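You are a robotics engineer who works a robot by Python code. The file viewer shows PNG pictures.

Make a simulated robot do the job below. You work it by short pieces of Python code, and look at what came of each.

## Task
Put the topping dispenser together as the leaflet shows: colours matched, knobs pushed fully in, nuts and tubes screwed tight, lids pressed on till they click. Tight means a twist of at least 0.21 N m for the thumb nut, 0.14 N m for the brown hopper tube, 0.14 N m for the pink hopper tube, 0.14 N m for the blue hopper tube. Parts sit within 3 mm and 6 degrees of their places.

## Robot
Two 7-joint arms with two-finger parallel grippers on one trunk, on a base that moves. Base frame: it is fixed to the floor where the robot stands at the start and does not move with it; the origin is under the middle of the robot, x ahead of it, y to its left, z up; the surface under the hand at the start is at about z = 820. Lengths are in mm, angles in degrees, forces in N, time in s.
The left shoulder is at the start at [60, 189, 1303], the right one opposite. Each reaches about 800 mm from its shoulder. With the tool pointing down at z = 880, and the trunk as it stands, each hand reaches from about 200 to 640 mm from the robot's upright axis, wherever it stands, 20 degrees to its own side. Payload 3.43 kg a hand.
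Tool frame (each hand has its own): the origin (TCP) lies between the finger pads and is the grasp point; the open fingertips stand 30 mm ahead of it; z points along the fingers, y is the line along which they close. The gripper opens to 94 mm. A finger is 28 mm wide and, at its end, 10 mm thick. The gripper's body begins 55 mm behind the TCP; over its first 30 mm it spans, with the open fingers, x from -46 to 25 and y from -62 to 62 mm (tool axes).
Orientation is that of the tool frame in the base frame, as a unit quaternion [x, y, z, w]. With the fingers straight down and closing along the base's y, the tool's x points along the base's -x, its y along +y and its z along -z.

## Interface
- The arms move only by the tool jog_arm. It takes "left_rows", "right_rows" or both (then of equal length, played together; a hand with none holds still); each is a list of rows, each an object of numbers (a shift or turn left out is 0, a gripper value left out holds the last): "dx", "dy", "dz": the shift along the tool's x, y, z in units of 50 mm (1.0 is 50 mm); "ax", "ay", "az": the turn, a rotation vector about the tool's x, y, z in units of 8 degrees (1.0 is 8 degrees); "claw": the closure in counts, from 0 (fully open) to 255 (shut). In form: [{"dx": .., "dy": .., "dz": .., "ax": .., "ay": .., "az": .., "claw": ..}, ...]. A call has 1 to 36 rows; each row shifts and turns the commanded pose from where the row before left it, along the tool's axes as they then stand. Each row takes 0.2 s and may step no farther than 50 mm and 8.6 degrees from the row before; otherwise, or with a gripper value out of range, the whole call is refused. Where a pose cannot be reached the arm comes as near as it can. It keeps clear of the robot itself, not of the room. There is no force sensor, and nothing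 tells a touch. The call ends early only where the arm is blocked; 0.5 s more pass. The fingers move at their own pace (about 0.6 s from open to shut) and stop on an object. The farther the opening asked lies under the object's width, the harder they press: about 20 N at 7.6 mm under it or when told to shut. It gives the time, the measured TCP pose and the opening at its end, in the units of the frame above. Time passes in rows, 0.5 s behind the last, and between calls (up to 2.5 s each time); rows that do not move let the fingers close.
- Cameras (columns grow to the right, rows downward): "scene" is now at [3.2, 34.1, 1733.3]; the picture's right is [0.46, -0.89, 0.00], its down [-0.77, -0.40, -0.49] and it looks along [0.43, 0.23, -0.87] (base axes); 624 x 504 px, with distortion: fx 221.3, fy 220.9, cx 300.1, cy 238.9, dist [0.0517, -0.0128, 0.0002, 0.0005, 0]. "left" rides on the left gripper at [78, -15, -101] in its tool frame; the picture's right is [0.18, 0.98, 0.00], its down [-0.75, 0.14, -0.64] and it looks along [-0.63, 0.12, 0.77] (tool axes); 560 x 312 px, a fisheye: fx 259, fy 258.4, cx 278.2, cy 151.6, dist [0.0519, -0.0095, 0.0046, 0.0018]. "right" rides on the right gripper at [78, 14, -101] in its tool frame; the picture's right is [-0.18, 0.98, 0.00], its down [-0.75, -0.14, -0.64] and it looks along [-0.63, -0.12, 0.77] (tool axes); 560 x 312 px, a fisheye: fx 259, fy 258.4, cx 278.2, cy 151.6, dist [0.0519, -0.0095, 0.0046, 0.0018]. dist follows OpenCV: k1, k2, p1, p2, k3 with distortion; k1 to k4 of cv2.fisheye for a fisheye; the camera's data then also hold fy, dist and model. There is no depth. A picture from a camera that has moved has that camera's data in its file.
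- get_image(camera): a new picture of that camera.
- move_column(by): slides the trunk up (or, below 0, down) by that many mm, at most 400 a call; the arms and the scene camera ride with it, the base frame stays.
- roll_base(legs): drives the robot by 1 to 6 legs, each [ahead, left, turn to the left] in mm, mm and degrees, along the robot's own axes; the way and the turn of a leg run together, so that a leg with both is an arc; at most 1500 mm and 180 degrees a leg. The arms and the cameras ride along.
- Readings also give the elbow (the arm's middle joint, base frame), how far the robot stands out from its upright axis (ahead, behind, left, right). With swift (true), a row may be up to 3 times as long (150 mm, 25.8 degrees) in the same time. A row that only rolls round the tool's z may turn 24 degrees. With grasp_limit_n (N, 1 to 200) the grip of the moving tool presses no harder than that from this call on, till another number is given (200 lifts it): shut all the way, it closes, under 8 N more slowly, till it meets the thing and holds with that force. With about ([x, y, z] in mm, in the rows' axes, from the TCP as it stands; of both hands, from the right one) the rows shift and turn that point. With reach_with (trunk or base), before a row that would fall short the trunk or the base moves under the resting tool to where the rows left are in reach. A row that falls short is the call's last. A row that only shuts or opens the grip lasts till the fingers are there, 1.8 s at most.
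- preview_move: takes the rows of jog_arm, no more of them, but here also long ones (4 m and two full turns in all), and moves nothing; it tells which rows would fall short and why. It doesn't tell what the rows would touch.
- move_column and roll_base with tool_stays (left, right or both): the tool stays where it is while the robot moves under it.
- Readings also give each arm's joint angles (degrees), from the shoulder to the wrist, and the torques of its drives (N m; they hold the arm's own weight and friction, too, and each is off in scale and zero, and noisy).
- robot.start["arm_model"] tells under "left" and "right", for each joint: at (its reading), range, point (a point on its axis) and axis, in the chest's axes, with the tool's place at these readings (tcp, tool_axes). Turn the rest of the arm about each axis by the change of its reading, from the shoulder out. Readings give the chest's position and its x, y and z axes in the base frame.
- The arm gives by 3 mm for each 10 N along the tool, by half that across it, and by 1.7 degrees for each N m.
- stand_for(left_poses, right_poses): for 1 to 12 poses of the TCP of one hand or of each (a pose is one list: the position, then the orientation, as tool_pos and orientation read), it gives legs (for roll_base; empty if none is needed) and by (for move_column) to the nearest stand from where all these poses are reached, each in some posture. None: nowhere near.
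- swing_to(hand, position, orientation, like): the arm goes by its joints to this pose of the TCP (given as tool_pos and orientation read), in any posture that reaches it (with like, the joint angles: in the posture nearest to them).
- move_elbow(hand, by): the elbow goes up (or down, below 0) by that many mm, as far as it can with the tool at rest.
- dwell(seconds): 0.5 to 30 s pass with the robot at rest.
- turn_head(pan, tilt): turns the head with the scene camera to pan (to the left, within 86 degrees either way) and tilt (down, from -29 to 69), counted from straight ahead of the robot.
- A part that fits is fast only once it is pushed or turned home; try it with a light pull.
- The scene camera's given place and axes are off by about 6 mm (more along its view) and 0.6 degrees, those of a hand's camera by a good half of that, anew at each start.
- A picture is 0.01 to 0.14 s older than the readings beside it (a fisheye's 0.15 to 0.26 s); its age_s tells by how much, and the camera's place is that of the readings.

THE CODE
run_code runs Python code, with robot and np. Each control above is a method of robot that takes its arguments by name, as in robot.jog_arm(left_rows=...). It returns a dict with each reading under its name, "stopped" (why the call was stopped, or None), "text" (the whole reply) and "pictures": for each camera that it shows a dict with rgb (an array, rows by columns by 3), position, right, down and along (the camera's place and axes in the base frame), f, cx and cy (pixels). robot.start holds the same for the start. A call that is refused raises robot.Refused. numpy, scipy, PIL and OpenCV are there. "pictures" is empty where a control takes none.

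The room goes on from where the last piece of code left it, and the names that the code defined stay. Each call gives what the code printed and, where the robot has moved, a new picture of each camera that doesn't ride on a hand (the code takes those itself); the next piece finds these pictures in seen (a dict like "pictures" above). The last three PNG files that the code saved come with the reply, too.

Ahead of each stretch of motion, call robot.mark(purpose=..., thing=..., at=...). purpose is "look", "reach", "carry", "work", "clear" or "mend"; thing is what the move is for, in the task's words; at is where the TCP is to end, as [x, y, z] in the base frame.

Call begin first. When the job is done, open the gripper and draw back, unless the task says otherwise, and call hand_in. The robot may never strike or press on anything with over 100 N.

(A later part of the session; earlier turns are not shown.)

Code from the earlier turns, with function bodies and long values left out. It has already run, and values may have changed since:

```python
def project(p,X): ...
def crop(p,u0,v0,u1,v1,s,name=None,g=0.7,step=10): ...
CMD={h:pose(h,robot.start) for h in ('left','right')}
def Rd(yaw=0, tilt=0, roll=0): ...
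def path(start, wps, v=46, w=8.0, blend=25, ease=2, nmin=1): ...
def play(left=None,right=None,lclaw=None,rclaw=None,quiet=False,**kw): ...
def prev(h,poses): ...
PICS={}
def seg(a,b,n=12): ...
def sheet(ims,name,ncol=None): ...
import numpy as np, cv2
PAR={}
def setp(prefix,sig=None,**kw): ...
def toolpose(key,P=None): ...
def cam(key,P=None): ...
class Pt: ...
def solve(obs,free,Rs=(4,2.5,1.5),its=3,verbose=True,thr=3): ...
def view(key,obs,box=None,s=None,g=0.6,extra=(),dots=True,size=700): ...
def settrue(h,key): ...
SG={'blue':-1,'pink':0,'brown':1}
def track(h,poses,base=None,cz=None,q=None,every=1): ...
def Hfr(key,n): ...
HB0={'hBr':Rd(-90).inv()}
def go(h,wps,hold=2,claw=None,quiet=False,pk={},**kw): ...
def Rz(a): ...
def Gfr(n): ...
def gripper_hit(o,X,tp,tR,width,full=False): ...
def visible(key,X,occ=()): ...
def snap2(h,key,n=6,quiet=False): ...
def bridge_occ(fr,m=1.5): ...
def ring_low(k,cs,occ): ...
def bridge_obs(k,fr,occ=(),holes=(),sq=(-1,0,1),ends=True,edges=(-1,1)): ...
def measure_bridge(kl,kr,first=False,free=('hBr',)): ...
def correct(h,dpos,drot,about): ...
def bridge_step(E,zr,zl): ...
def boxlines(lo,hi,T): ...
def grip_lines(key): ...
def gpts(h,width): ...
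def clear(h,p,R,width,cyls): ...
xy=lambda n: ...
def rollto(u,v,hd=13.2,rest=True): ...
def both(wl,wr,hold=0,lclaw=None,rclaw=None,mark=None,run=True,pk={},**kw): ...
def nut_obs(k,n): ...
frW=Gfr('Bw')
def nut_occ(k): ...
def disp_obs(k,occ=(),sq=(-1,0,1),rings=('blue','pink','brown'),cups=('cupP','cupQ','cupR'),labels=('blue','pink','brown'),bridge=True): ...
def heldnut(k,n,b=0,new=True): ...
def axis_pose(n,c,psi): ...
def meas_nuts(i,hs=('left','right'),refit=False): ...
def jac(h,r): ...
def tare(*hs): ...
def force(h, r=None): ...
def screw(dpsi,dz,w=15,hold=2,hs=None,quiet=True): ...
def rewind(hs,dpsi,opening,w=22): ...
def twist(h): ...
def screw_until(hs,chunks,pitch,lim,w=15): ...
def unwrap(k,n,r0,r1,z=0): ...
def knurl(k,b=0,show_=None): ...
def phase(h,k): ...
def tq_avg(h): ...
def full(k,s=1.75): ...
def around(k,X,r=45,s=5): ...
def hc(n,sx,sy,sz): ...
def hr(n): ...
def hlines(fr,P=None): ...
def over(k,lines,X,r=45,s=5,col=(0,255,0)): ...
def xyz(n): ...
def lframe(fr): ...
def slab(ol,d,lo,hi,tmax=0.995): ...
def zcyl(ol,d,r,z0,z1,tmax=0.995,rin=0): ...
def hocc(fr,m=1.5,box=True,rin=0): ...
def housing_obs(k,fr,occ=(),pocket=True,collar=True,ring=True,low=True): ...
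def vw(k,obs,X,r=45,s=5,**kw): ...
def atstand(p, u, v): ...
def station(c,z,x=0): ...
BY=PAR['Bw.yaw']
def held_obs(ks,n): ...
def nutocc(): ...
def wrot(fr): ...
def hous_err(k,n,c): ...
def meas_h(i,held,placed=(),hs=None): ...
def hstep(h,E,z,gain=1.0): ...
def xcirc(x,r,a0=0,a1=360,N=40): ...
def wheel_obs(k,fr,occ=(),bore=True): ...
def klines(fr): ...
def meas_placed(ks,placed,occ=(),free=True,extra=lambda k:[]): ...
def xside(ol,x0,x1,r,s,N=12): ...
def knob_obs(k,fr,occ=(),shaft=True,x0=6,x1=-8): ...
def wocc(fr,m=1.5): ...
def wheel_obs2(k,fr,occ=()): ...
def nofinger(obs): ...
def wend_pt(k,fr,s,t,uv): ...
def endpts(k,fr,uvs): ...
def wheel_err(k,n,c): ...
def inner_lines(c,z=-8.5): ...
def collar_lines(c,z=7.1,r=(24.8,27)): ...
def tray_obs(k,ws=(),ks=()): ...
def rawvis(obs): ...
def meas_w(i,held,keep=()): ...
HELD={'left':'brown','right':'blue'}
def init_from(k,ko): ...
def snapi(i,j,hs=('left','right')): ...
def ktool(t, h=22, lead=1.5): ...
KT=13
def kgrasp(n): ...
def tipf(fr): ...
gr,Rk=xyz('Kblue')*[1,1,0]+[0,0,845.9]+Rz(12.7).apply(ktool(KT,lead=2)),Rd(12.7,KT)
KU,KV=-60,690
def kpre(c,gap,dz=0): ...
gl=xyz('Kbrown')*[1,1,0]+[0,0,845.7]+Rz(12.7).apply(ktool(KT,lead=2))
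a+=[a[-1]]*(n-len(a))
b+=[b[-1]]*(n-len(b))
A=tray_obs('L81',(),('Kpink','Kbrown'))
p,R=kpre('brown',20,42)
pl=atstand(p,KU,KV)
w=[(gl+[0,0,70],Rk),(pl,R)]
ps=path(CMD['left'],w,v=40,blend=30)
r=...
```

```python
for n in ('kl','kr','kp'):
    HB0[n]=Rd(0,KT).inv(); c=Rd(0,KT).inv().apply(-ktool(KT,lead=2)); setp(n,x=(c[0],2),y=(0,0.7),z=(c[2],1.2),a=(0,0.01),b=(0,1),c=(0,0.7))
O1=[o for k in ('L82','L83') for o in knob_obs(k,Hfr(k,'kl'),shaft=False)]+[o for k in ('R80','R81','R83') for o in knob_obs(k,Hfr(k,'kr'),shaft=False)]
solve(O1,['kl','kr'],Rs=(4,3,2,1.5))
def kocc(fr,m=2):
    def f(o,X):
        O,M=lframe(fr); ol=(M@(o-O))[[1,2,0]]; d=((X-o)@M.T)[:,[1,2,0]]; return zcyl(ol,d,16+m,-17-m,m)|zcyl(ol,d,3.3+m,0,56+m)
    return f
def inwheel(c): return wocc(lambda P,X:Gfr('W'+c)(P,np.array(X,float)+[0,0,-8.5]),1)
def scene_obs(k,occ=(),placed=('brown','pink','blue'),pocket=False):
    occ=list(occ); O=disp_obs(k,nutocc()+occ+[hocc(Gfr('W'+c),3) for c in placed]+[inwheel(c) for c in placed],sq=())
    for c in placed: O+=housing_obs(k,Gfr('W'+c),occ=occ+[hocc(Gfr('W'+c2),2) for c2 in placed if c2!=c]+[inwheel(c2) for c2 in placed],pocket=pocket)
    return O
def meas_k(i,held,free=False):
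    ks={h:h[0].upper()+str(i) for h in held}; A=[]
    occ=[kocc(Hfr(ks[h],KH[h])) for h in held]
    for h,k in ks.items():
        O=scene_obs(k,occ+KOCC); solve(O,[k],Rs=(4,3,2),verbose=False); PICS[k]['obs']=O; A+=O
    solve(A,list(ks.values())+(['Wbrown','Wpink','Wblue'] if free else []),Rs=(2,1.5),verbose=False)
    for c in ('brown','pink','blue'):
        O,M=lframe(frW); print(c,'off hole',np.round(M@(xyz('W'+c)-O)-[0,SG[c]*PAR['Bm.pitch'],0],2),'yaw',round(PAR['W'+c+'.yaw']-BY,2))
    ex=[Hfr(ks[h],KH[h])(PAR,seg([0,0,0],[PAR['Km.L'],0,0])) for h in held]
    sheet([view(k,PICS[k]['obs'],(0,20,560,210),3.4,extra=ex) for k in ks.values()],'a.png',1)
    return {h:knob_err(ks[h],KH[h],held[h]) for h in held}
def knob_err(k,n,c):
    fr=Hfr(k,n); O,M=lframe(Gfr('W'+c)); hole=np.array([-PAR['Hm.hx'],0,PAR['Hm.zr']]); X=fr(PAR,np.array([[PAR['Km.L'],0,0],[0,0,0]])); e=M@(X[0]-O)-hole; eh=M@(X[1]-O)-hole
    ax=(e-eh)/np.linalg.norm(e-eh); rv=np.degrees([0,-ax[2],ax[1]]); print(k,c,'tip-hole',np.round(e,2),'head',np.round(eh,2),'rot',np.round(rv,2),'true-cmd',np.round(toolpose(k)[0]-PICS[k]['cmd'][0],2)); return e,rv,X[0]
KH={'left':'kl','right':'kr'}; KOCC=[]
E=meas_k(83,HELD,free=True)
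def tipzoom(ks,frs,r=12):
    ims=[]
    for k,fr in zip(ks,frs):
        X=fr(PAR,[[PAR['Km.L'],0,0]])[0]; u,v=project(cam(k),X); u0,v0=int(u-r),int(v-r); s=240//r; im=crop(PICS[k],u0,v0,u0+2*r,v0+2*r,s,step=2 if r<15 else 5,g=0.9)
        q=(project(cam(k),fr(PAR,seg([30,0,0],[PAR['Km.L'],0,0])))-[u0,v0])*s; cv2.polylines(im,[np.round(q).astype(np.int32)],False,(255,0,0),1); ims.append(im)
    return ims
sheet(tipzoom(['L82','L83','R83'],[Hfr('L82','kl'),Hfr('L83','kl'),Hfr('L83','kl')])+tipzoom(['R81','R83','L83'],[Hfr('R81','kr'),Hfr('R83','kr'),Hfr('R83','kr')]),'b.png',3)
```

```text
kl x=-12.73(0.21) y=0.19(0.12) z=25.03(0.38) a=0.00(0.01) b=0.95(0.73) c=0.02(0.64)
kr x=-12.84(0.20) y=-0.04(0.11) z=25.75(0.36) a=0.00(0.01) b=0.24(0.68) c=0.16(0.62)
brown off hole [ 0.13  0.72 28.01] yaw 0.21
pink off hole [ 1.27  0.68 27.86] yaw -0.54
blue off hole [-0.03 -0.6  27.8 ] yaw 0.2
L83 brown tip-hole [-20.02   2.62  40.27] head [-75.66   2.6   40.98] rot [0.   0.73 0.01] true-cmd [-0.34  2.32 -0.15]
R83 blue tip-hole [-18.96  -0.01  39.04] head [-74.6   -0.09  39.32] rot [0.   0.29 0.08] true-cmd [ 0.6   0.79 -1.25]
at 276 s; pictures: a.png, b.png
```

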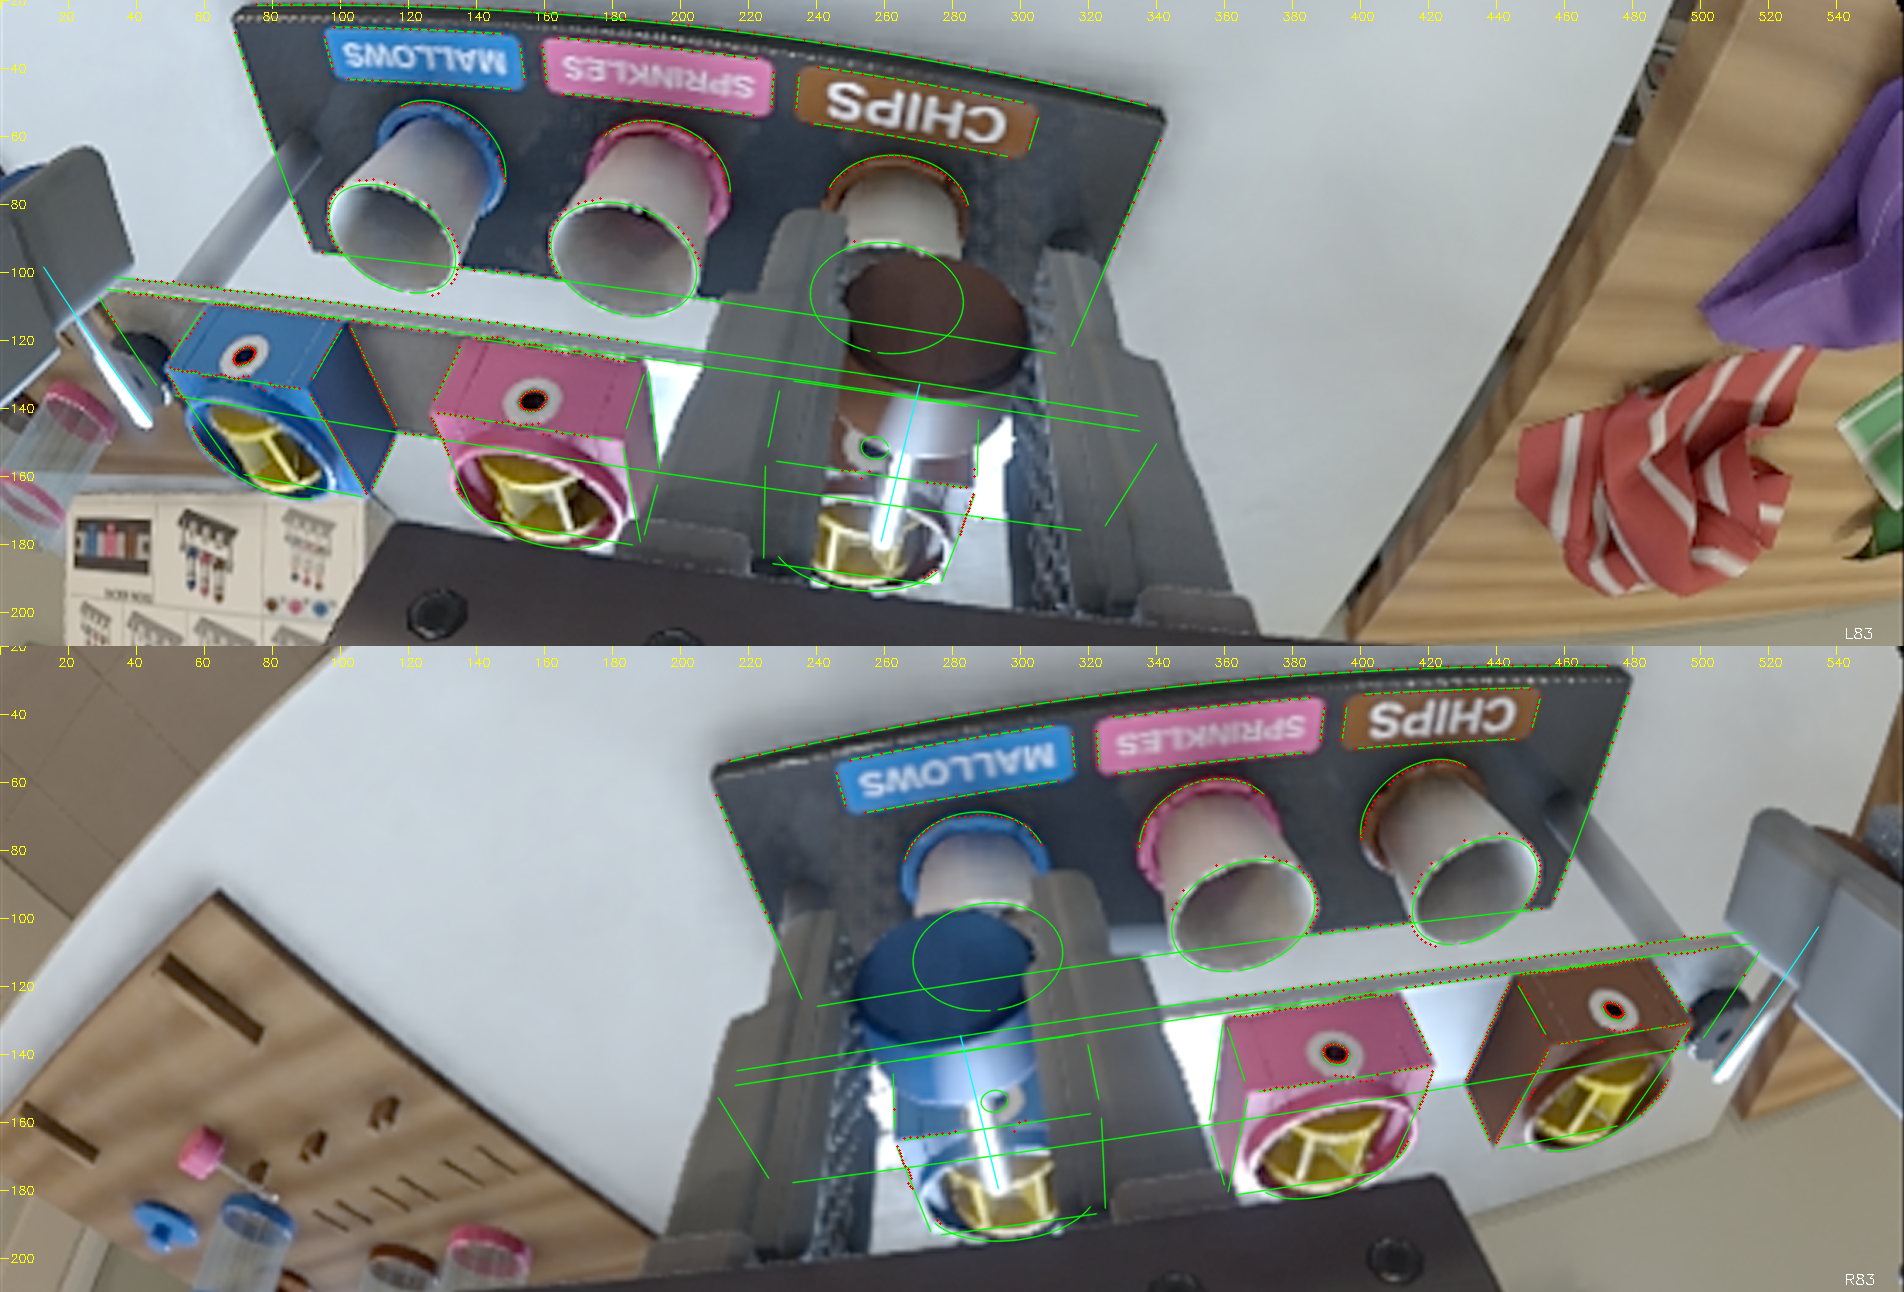

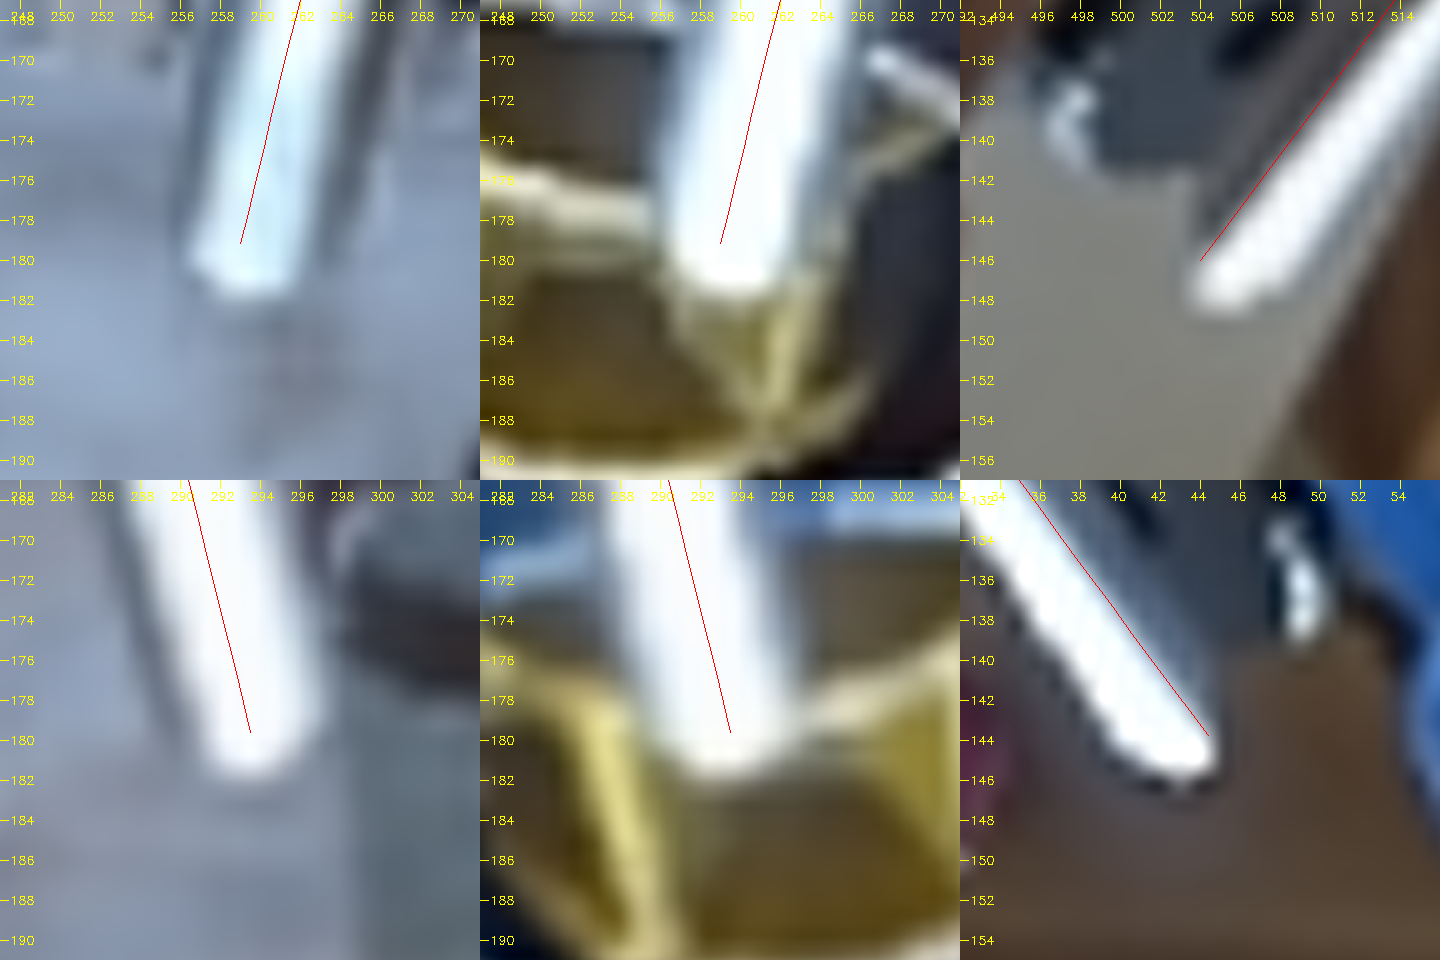

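```python
TP=[Pt('L83',tipf(Hfr('L83','kl')),(259.2,180.3),0.3),Pt('R83',tipf(Hfr('L83','kl')),(504.3,147.2),0.4),Pt('R83',tipf(Hfr('R83','kr')),(293.4,180.3),0.3),Pt('L83',tipf(Hfr('R83','kr')),(44,144.8),0.4)]
solve(O1+TP,['kl','kr'],Rs=(1.5,))
E={h:knob_err(h[0].upper()+'83',KH[h],HELD[h]) for h in HELD}
def kstep(h,E,x,gain=1.0,dz=0,c=None):
    e,rv,sp=E[h]; O,M=lframe(Gfr('W'+(c or HELD[h]))); return correct(h,M.T@np.array([x-e[0],-gain*e[1],dz-gain*e[2]]),-gain*rv,sp)
wl=[kstep('left',E,-14,1,8),kstep('left',E,-4)]; wr=[kstep('right',E,-14,1,8),kstep('right',E,-4)]
both(wl,wr,hold=2,v=16,blend=8,mark=('carry','brown and blue knobs',wl[1][0]))
snapi(84,83); E=meas_k(84,HELD); tare()
sheet(tipzoom(['L84','R84'],[Hfr('L84','kl')]*2,24)+tipzoom(['R84','L84'],[Hfr('R84','kr')]*2,24),'b.png',4)
```

```text
kl x=-12.72(0.17) y=0.19(0.08) z=24.90(0.24) a=-0.00(0.01) b=0.17(0.24) c=-0.13(0.21)
kr x=-12.78(0.15) y=-0.03(0.07) z=25.57(0.22) a=0.00(0.01) b=-0.32(0.21) c=0.24(0.21)
L83 brown tip-hole [-20.06   2.75  41.15] head [-75.7   2.6  41.1] rot [ 0.   -0.05  0.16] true-cmd [-0.34  2.32 -0.15]
R83 blue tip-hole [-19.06  -0.1   39.74] head [-74.7   -0.09  39.48] rot [ 0.   -0.26 -0.01] true-cmd [ 0.6   0.79 -1.25]
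6 every row is in reach
t 277.6 stopped None base [-215.7, 657.5, 13.5] chest [-213.4, 657.8, 1254.7]
left [239.4 863.1 989.7] err [-0.8  1.2  0.4] rot [ 0.01 -0.05  0.04] w 30.8 q [-12.6, 31.6, 36.0, 86.4, -0.3, 12.6, -0.7] tq [0.18, -12.2, -9.25, -3.85, 0.04, -0.31, 0.07]
right [238.9 670.2 991.9] err [ 1.  -1.5  0.8] rot [-0.24 -0.04  0.08] w 30.7 q [-17.4, 21.1, 47.9, 88.0, -28.3, 13.4, 57.8] tq [-2.17, -7.51, -9.01, -5.11, 0.19, 0.08, -0.04]
brown off hole [ 0.13  0.72 28.01] yaw 0.21
pink off hole [ 1.27  0.68 27.86] yaw -0.54
blue off hole [-0.03 -0.6  27.8 ] yaw 0.2
L84 brown tip-hole [-3.44 -0.58 -0.4 ] head [-59.09  -0.74  -0.45] rot [ 0.   -0.05  0.16] true-cmd [ 0.21  1.54 -0.62]
R84 blue tip-hole [-3.87 -1.   -0.45] head [-59.51  -0.92  -0.43] rot [ 0.    0.02 -0.08] true-cmd [ 0.73 -0.07 -1.68]
at 278 s; pictures: scene, a.png, b.png
```

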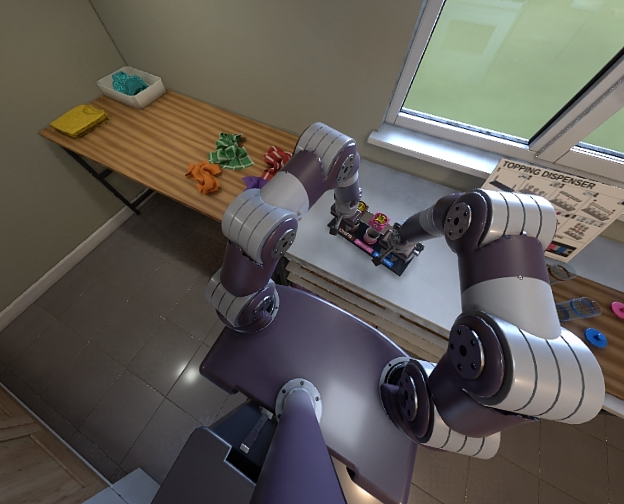

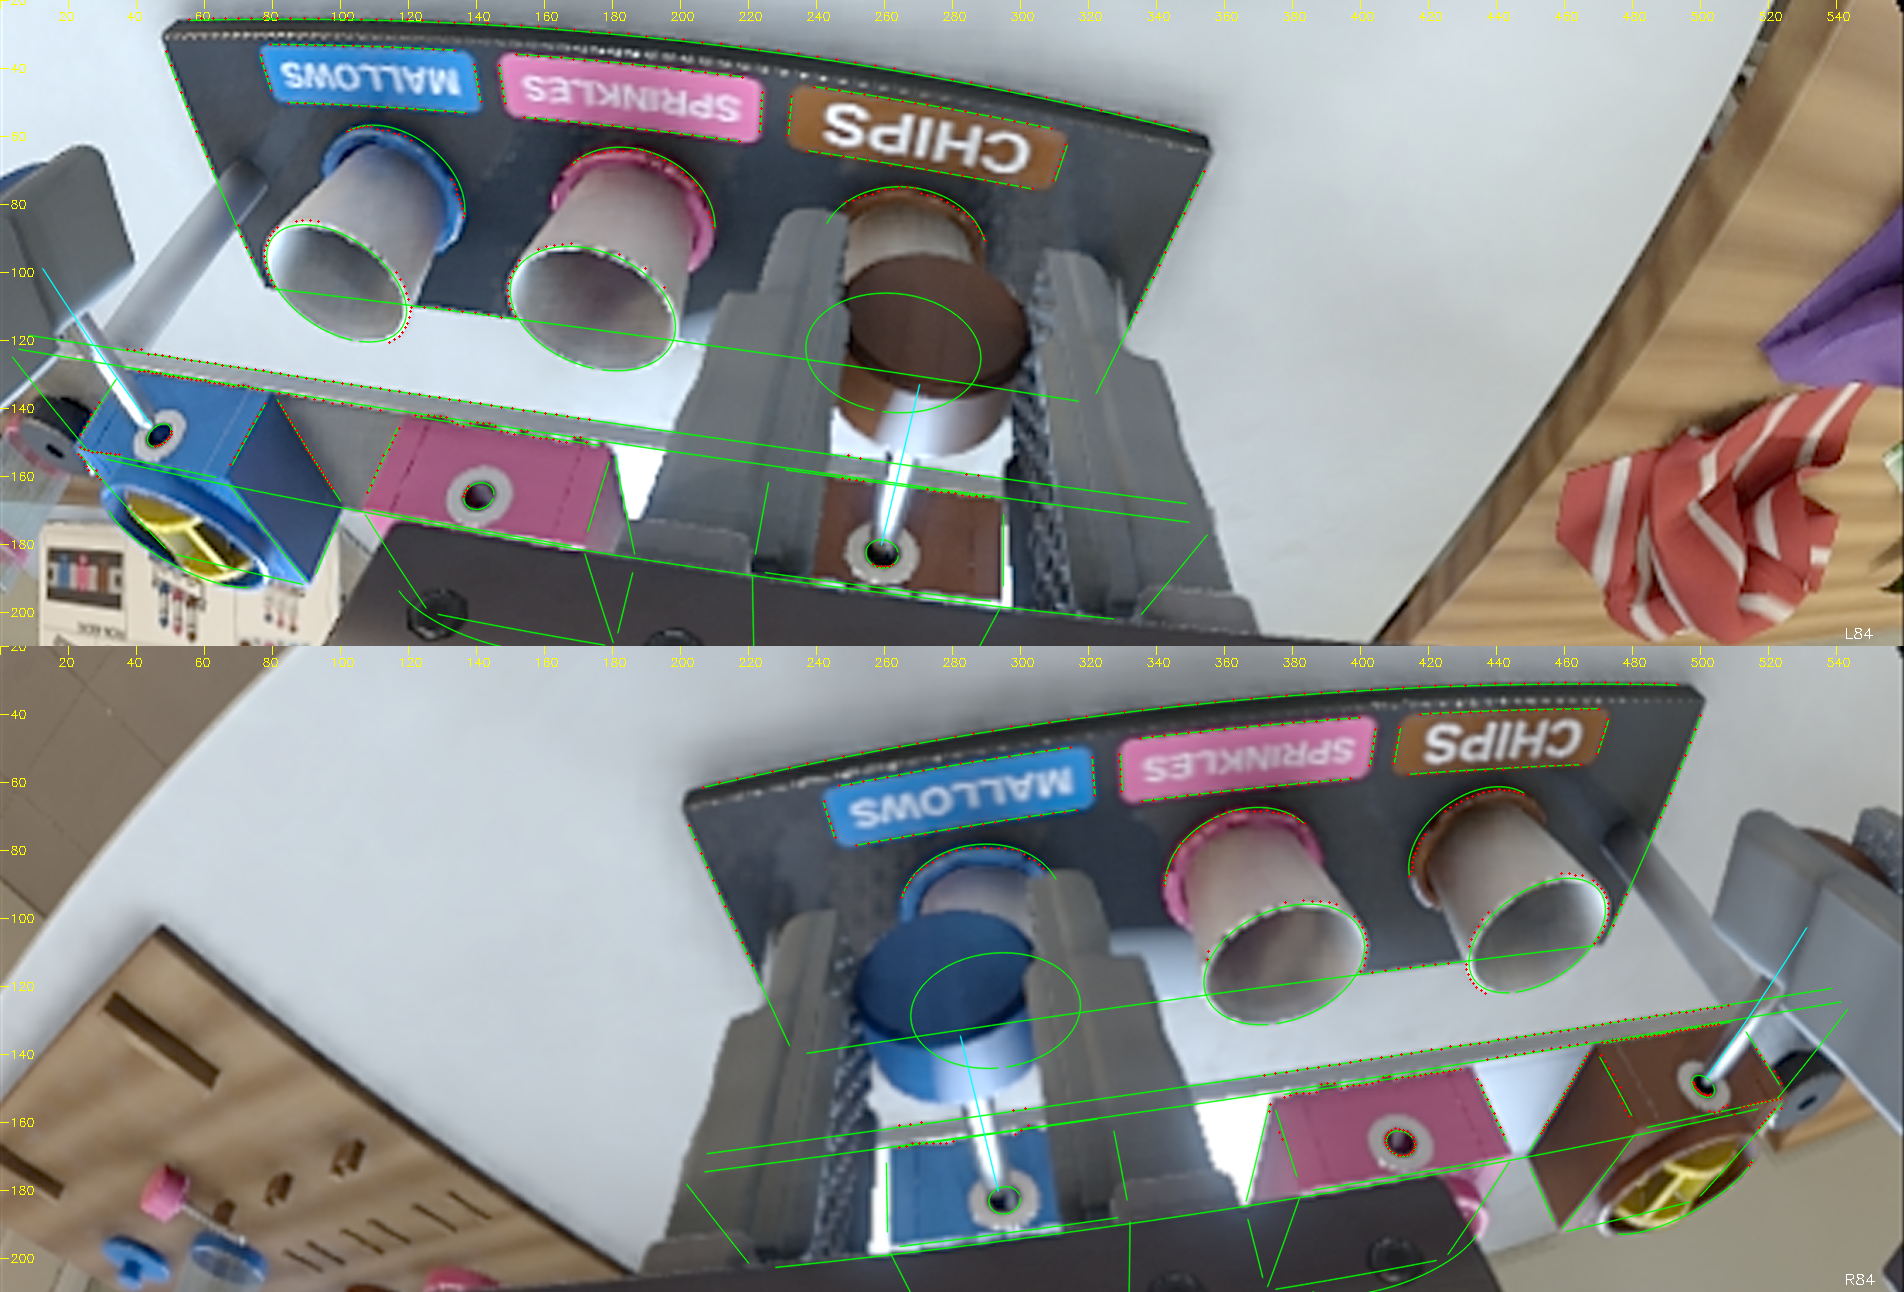

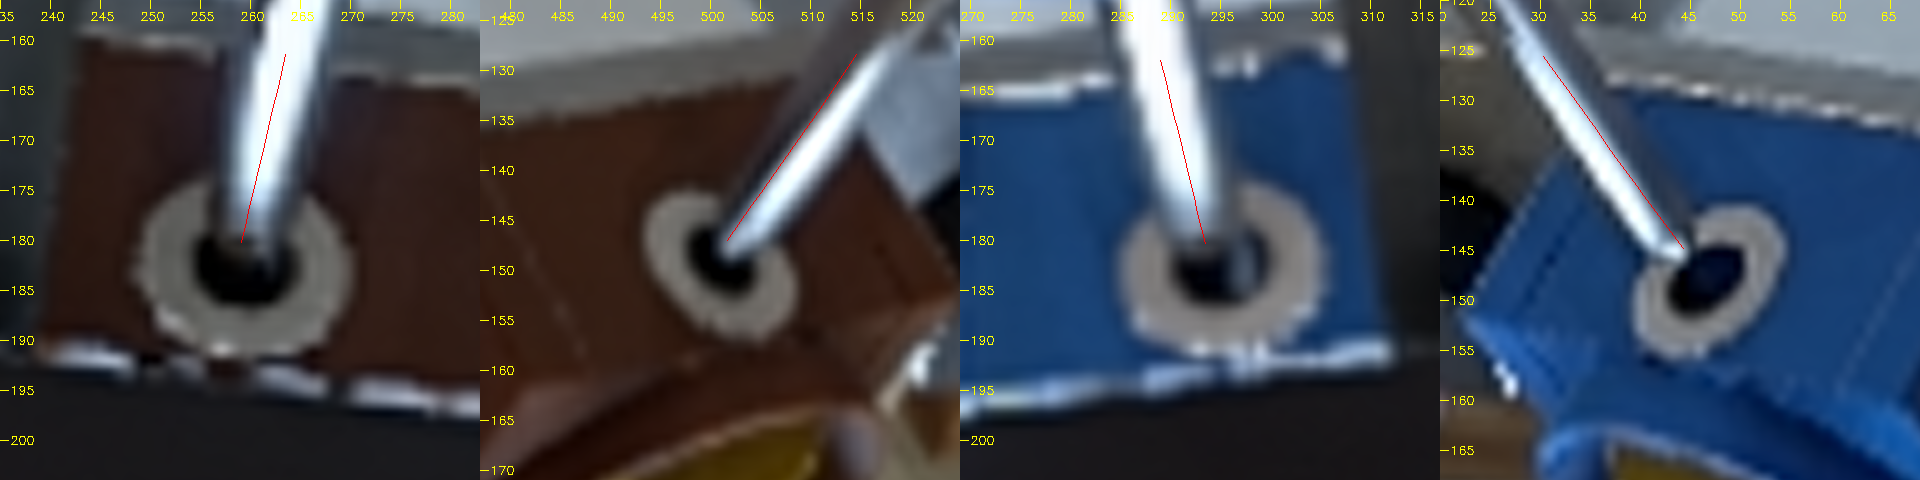

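```python
wl=[kstep('left',E,-1),kstep('left',E,21)]; wr=[kstep('right',E,-1),kstep('right',E,21)]
both(wl,wr,hold=2,v=4.5,blend=1,ease=0,mark=('work','brown and blue knobs',kstep('left',E,52.6)[0]))
force('left'); force('right')
snapi(85,84); E=meas_k(85,HELD,free=True)
```

```text
8 every row is in reach
t 279.3 stopped None base [-215.7, 657.6, 13.5] chest [-213.1, 657.9, 1254.7]
left [264.9 863.3 990.4] err [0.3 0.6 0.6] rot [ 0.07 -0.1  -0.25] w 30.7 q [-12.5, 35.5, 33.4, 81.4, 0.3, 16.4, -1.9] tq [0.11, -13.24, -9.12, -3.95, 0.09, -0.42, 0.05]
right [262.7 673.1 990.8] err [-0.   0.5 -0.7] rot [-0.24 -0.02 -0.  ] w 30.7 q [-15.7, 26.1, 42.8, 85.8, -23.4, 15.2, 51.1] tq [-1.88, -8.52, -8.66, -5.31, 0.14, -0.1, -0.02]
left F [-0.5 -0.3  1. ] M [-0.04 -0.13 -0.02] tq7 0.05 q7 -1.9
right F [ 0.3 -0.4  0.1] M [ 0.11 -0.12  0.02] tq7 -0.02 q7 51.1
brown off hole [-0.1   1.24 27.82] yaw -0.19
pink off hole [ 0.8   0.86 28.1 ] yaw -0.11
blue off hole [-0.14 -0.5  27.83] yaw -0.18
L85 brown tip-hole [20.61 -0.79  0.69] head [-35.03  -0.83   0.67] rot [ 0.   -0.02  0.05] true-cmd [-0.43  1.77 -0.14]
R85 blue tip-hole [20.77  0.58  0.24] head [-34.87   0.29   0.21] rot [ 0.   -0.02  0.3 ] true-cmd [ 0.4   0.77 -1.44]
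at 279 s; pictures: scene, a.png
```

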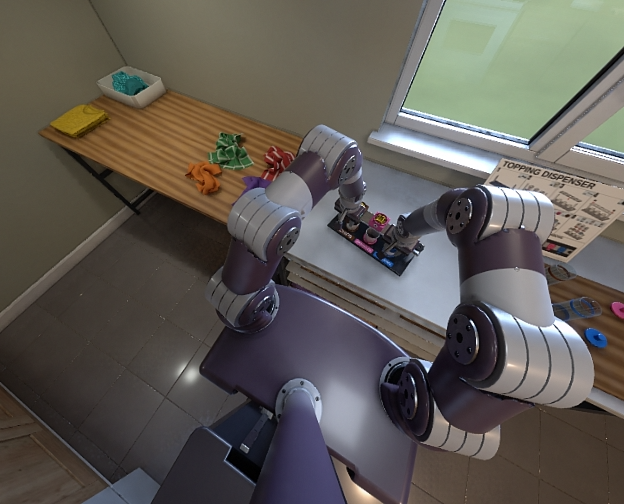

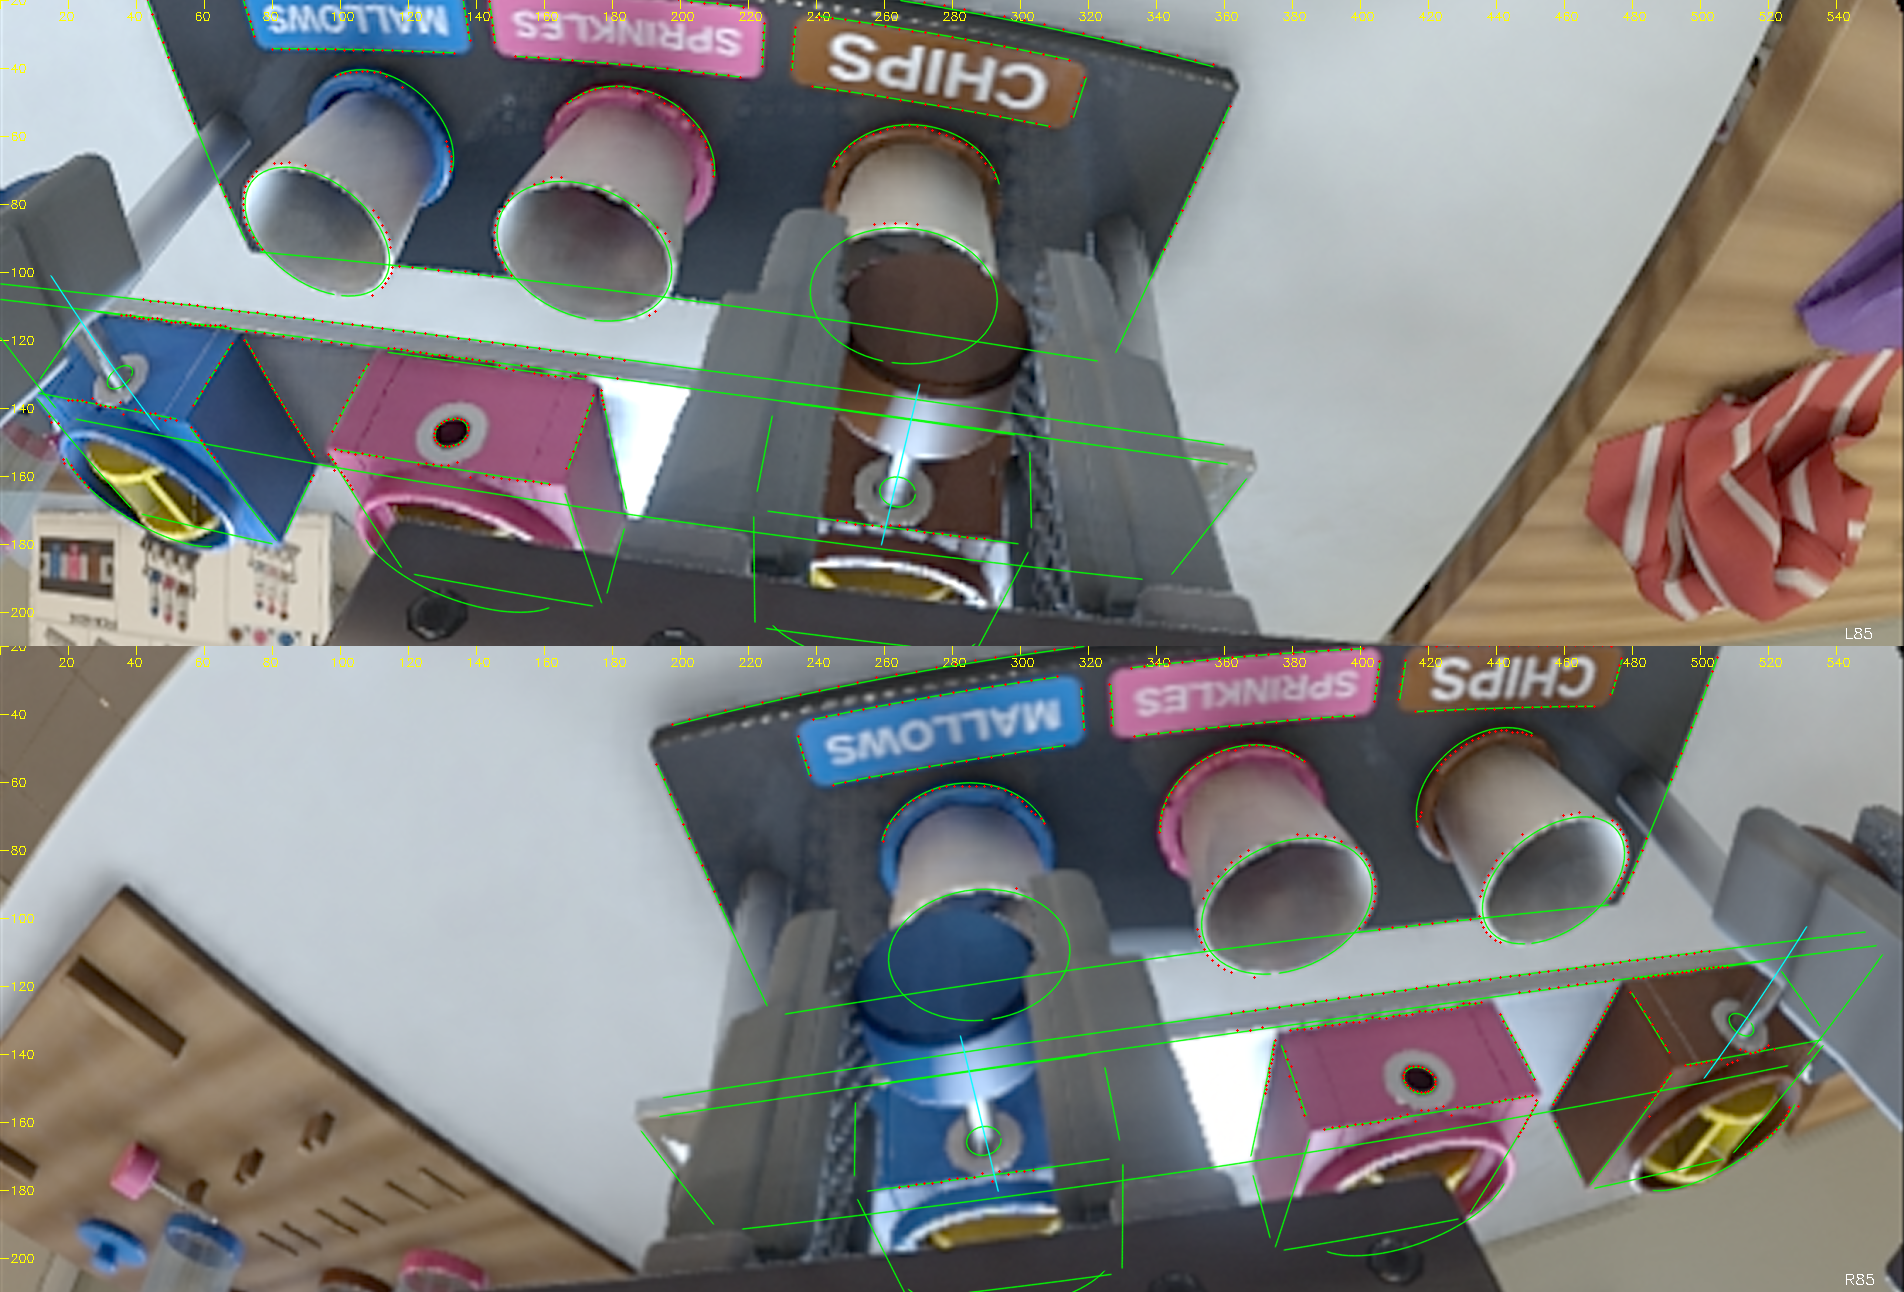

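```python
wl=[kstep('left',E,46,0.6)]; wr=[kstep('right',E,46,0.6)]
both(wl,wr,hold=2,v=5,ease=0,mark=('work','brown and blue knobs',kstep('left',E,52.6)[0]))
force('left'); force('right')
snapi(86,85); E=meas_k(86,HELD,free=True)
```

```text
8 every row is in reach
t 281.1 stopped None base [-215.7, 657.6, 13.5] chest [-212.9, 657.9, 1254.6]
left [288.3 863.6 990.8] err [-1.7  0.7  1.4] rot [ 0.07 -0.   -0.22] w 30.7 q [-12.5, 40.0, 30.4, 75.9, 0.2, 20.5, -1.9] tq [0.05, -13.81, -9.66, -4.46, 0.04, -0.35, 0.06]
right [287.  672.5 991.3] err [-1.   0.3 -0.1] rot [-0.24  0.08  0.18] w 30.7 q [-13.9, 30.4, 38.8, 82.8, -19.0, 17.4, 44.9] tq [-2.27, -8.81, -8.97, -5.96, 0.22, 0.01, -0.03]
left F [-0.5 -0.2  2.6] M [ 0.01 -0.01 -0.01] tq7 0.06 q7 -1.9
right F [0.3 0.4 1.4] M [-0.03  0.04 -0.03] tq7 -0.03 q7 44.9
brown off hole [-0.37  1.43 27.91] yaw 0.57
pink off hole [ 0.13  1.16 28.2 ] yaw 0.27
blue off hole [-0.45 -0.38 27.8 ] yaw -0.56
L86 brown tip-hole [46.49 -1.02  0.57] head [-9.15 -0.31  0.61] rot [ 0.    0.04 -0.74] true-cmd [-0.18  1.5   0.31]
R86 blue tip-hole [46.16 -0.34  0.64] head [-9.48 -1.01  0.63] rot [ 0.   -0.01  0.69] true-cmd [ 0.24 -0.05 -0.91]
at 281 s; pictures: scene, a.png
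```

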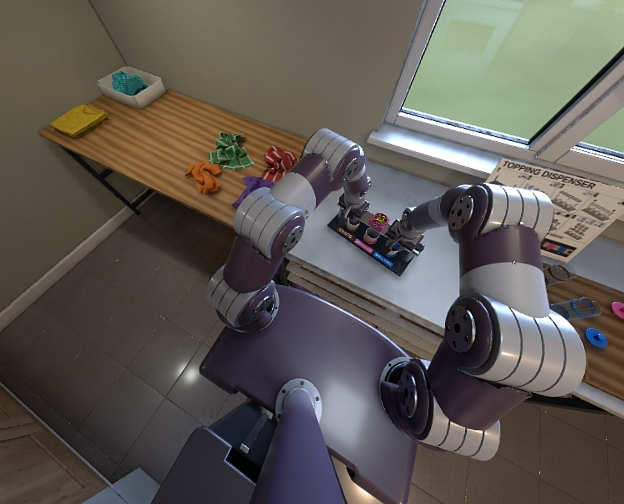

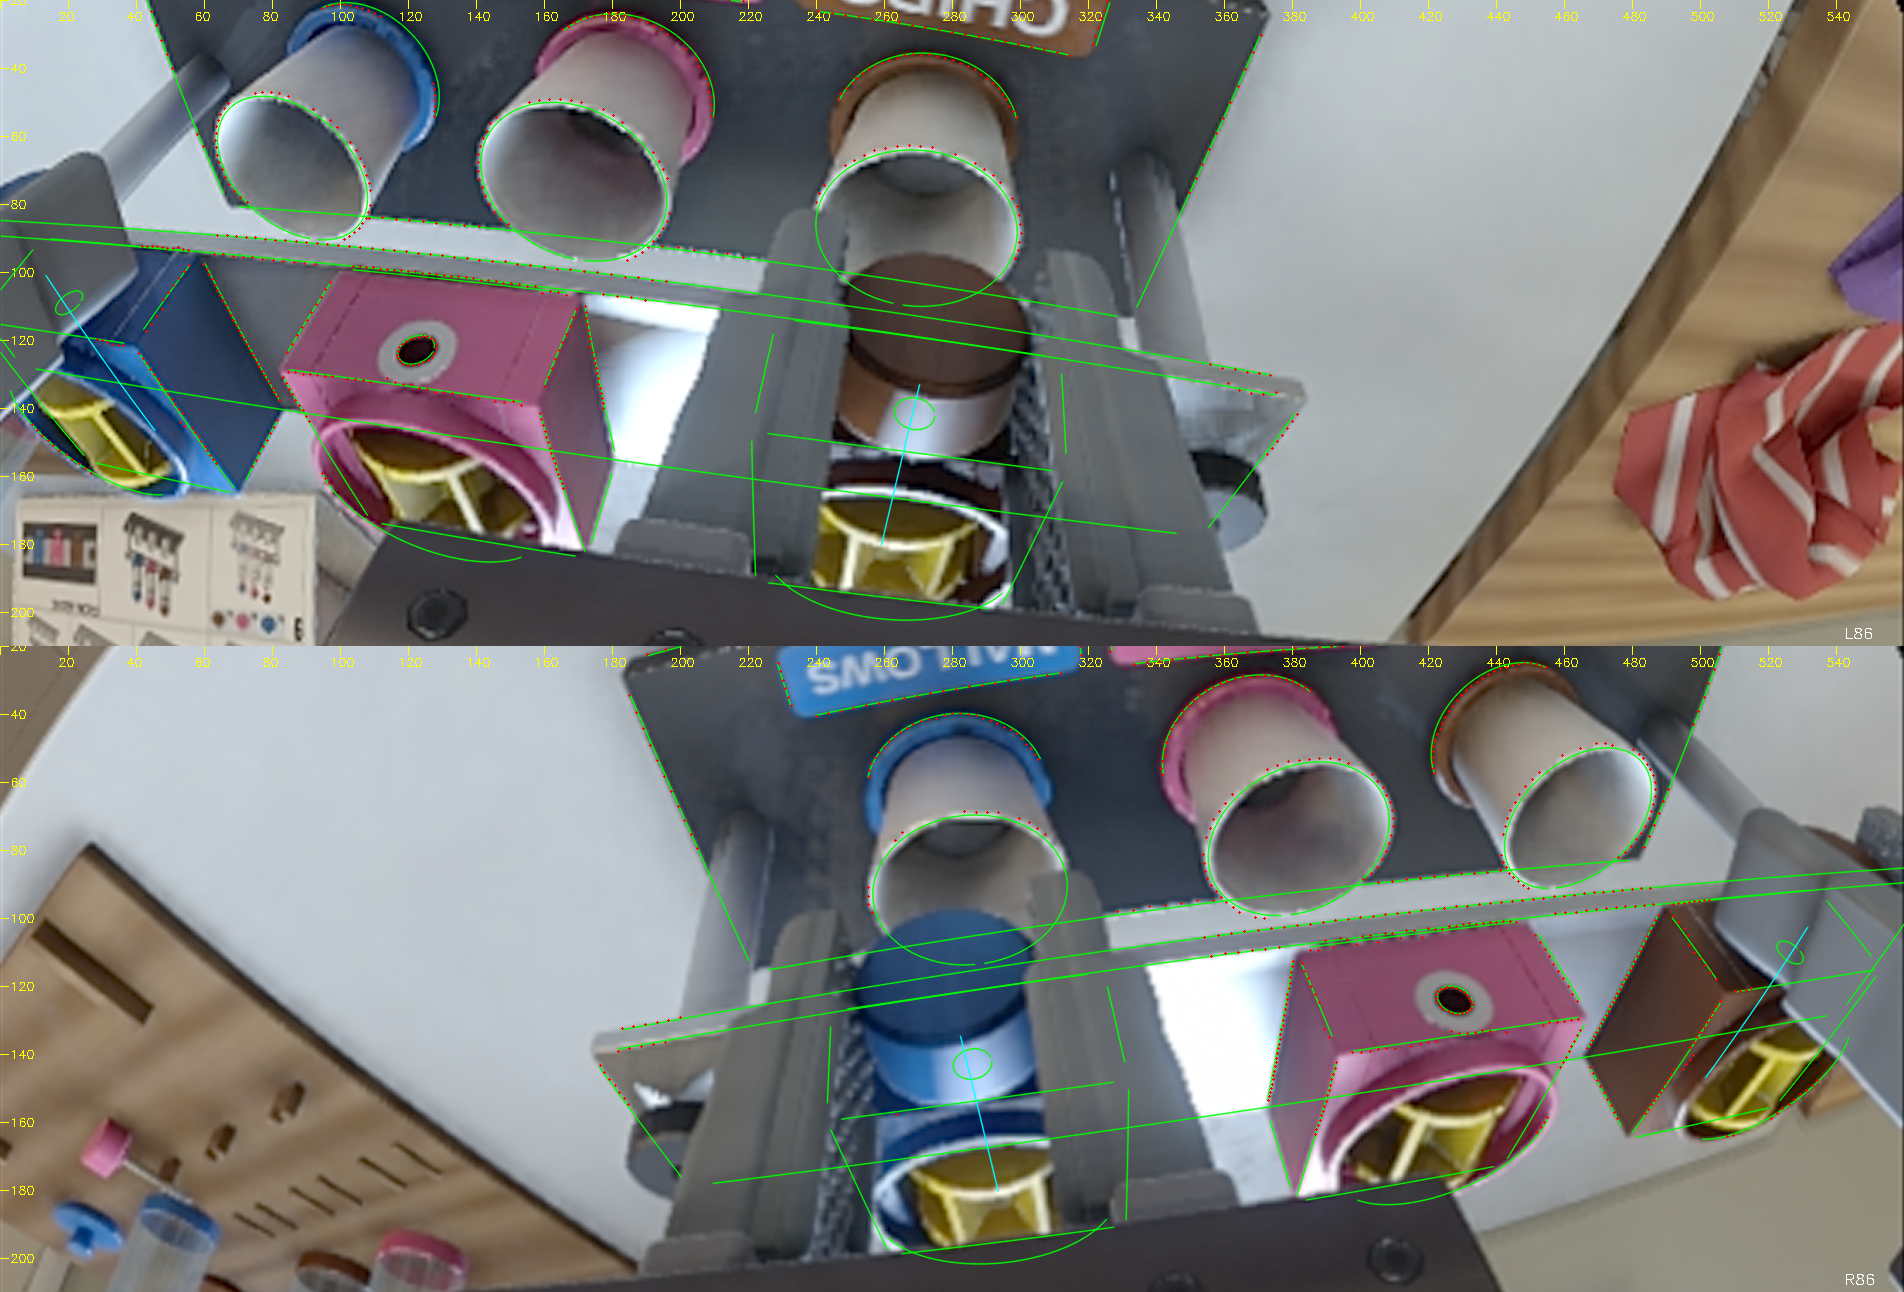

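```python
tare()
def kpush(hs,d,v=2,hold=2,purpose='work'):
    ax=Rz(BY).apply([1,0,0]); a={h:path(CMD[h],[(CMD[h][0]+d*ax,CMD[h][1])],v=v,ease=0) for h in hs}
    a={h:p+[p[-1]]*hold for h,p in a.items()}; r=play(**a)
    for h in hs: force(h)
kpush(['left','right'],7.5)
snapi(87,86); E=meas_k(87,HELD,free=True)
```

```text
t 282.4 stopped None base [-215.8, 657.6, 13.5] chest [-213.4, 657.8, 1254.7]
left [296.2 862.2 990.7] err [-1.3 -0.7  1.3] rot [ 0.07 -0.   -0.22] w 30.7 q [-12.5, 41.3, 29.5, 74.2, 0.2, 21.7, -1.8] tq [0.12, -13.87, -10.52, -5.38, 0.03, -0.62, 0.05]
right [295.2 672.6 992.4] err [-0.3  0.4  1. ] rot [-0.34  0.19  0.05] w 30.7 q [-13.4, 32.0, 37.5, 81.5, -17.5, 18.5, 42.9] tq [-1.58, -9.34, -9.28, -7.2, -0.05, -0.66, 0.03]
left F [ 2.2  0.2 -0. ] M [-0.01  0.12 -0.01] tq7 0.05 q7 -1.8
right F [ 4.5 -0.1 -2.7] M [-0.04 -0.15 -0.03] tq7 0.03 q7 42.9
brown off hole [ 0.46  0.94 28.21] yaw 0.01
pink off hole [-0.08  1.16 28.12] yaw 0.26
blue off hole [ 0.01 -0.32 27.89] yaw -0.79
L87 brown tip-hole [51.92 -0.69  0.37] head [-3.72 -0.48  0.49] rot [ 0.    0.12 -0.21] true-cmd [-1.4   1.2   0.48]
R87 blue tip-hole [52.22  0.24  1.31] head [-3.41 -0.66  1.48] rot [0.   0.18 0.93] true-cmd [-0.66  0.47  0.08]
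at 282 s; pictures: scene, a.png
```

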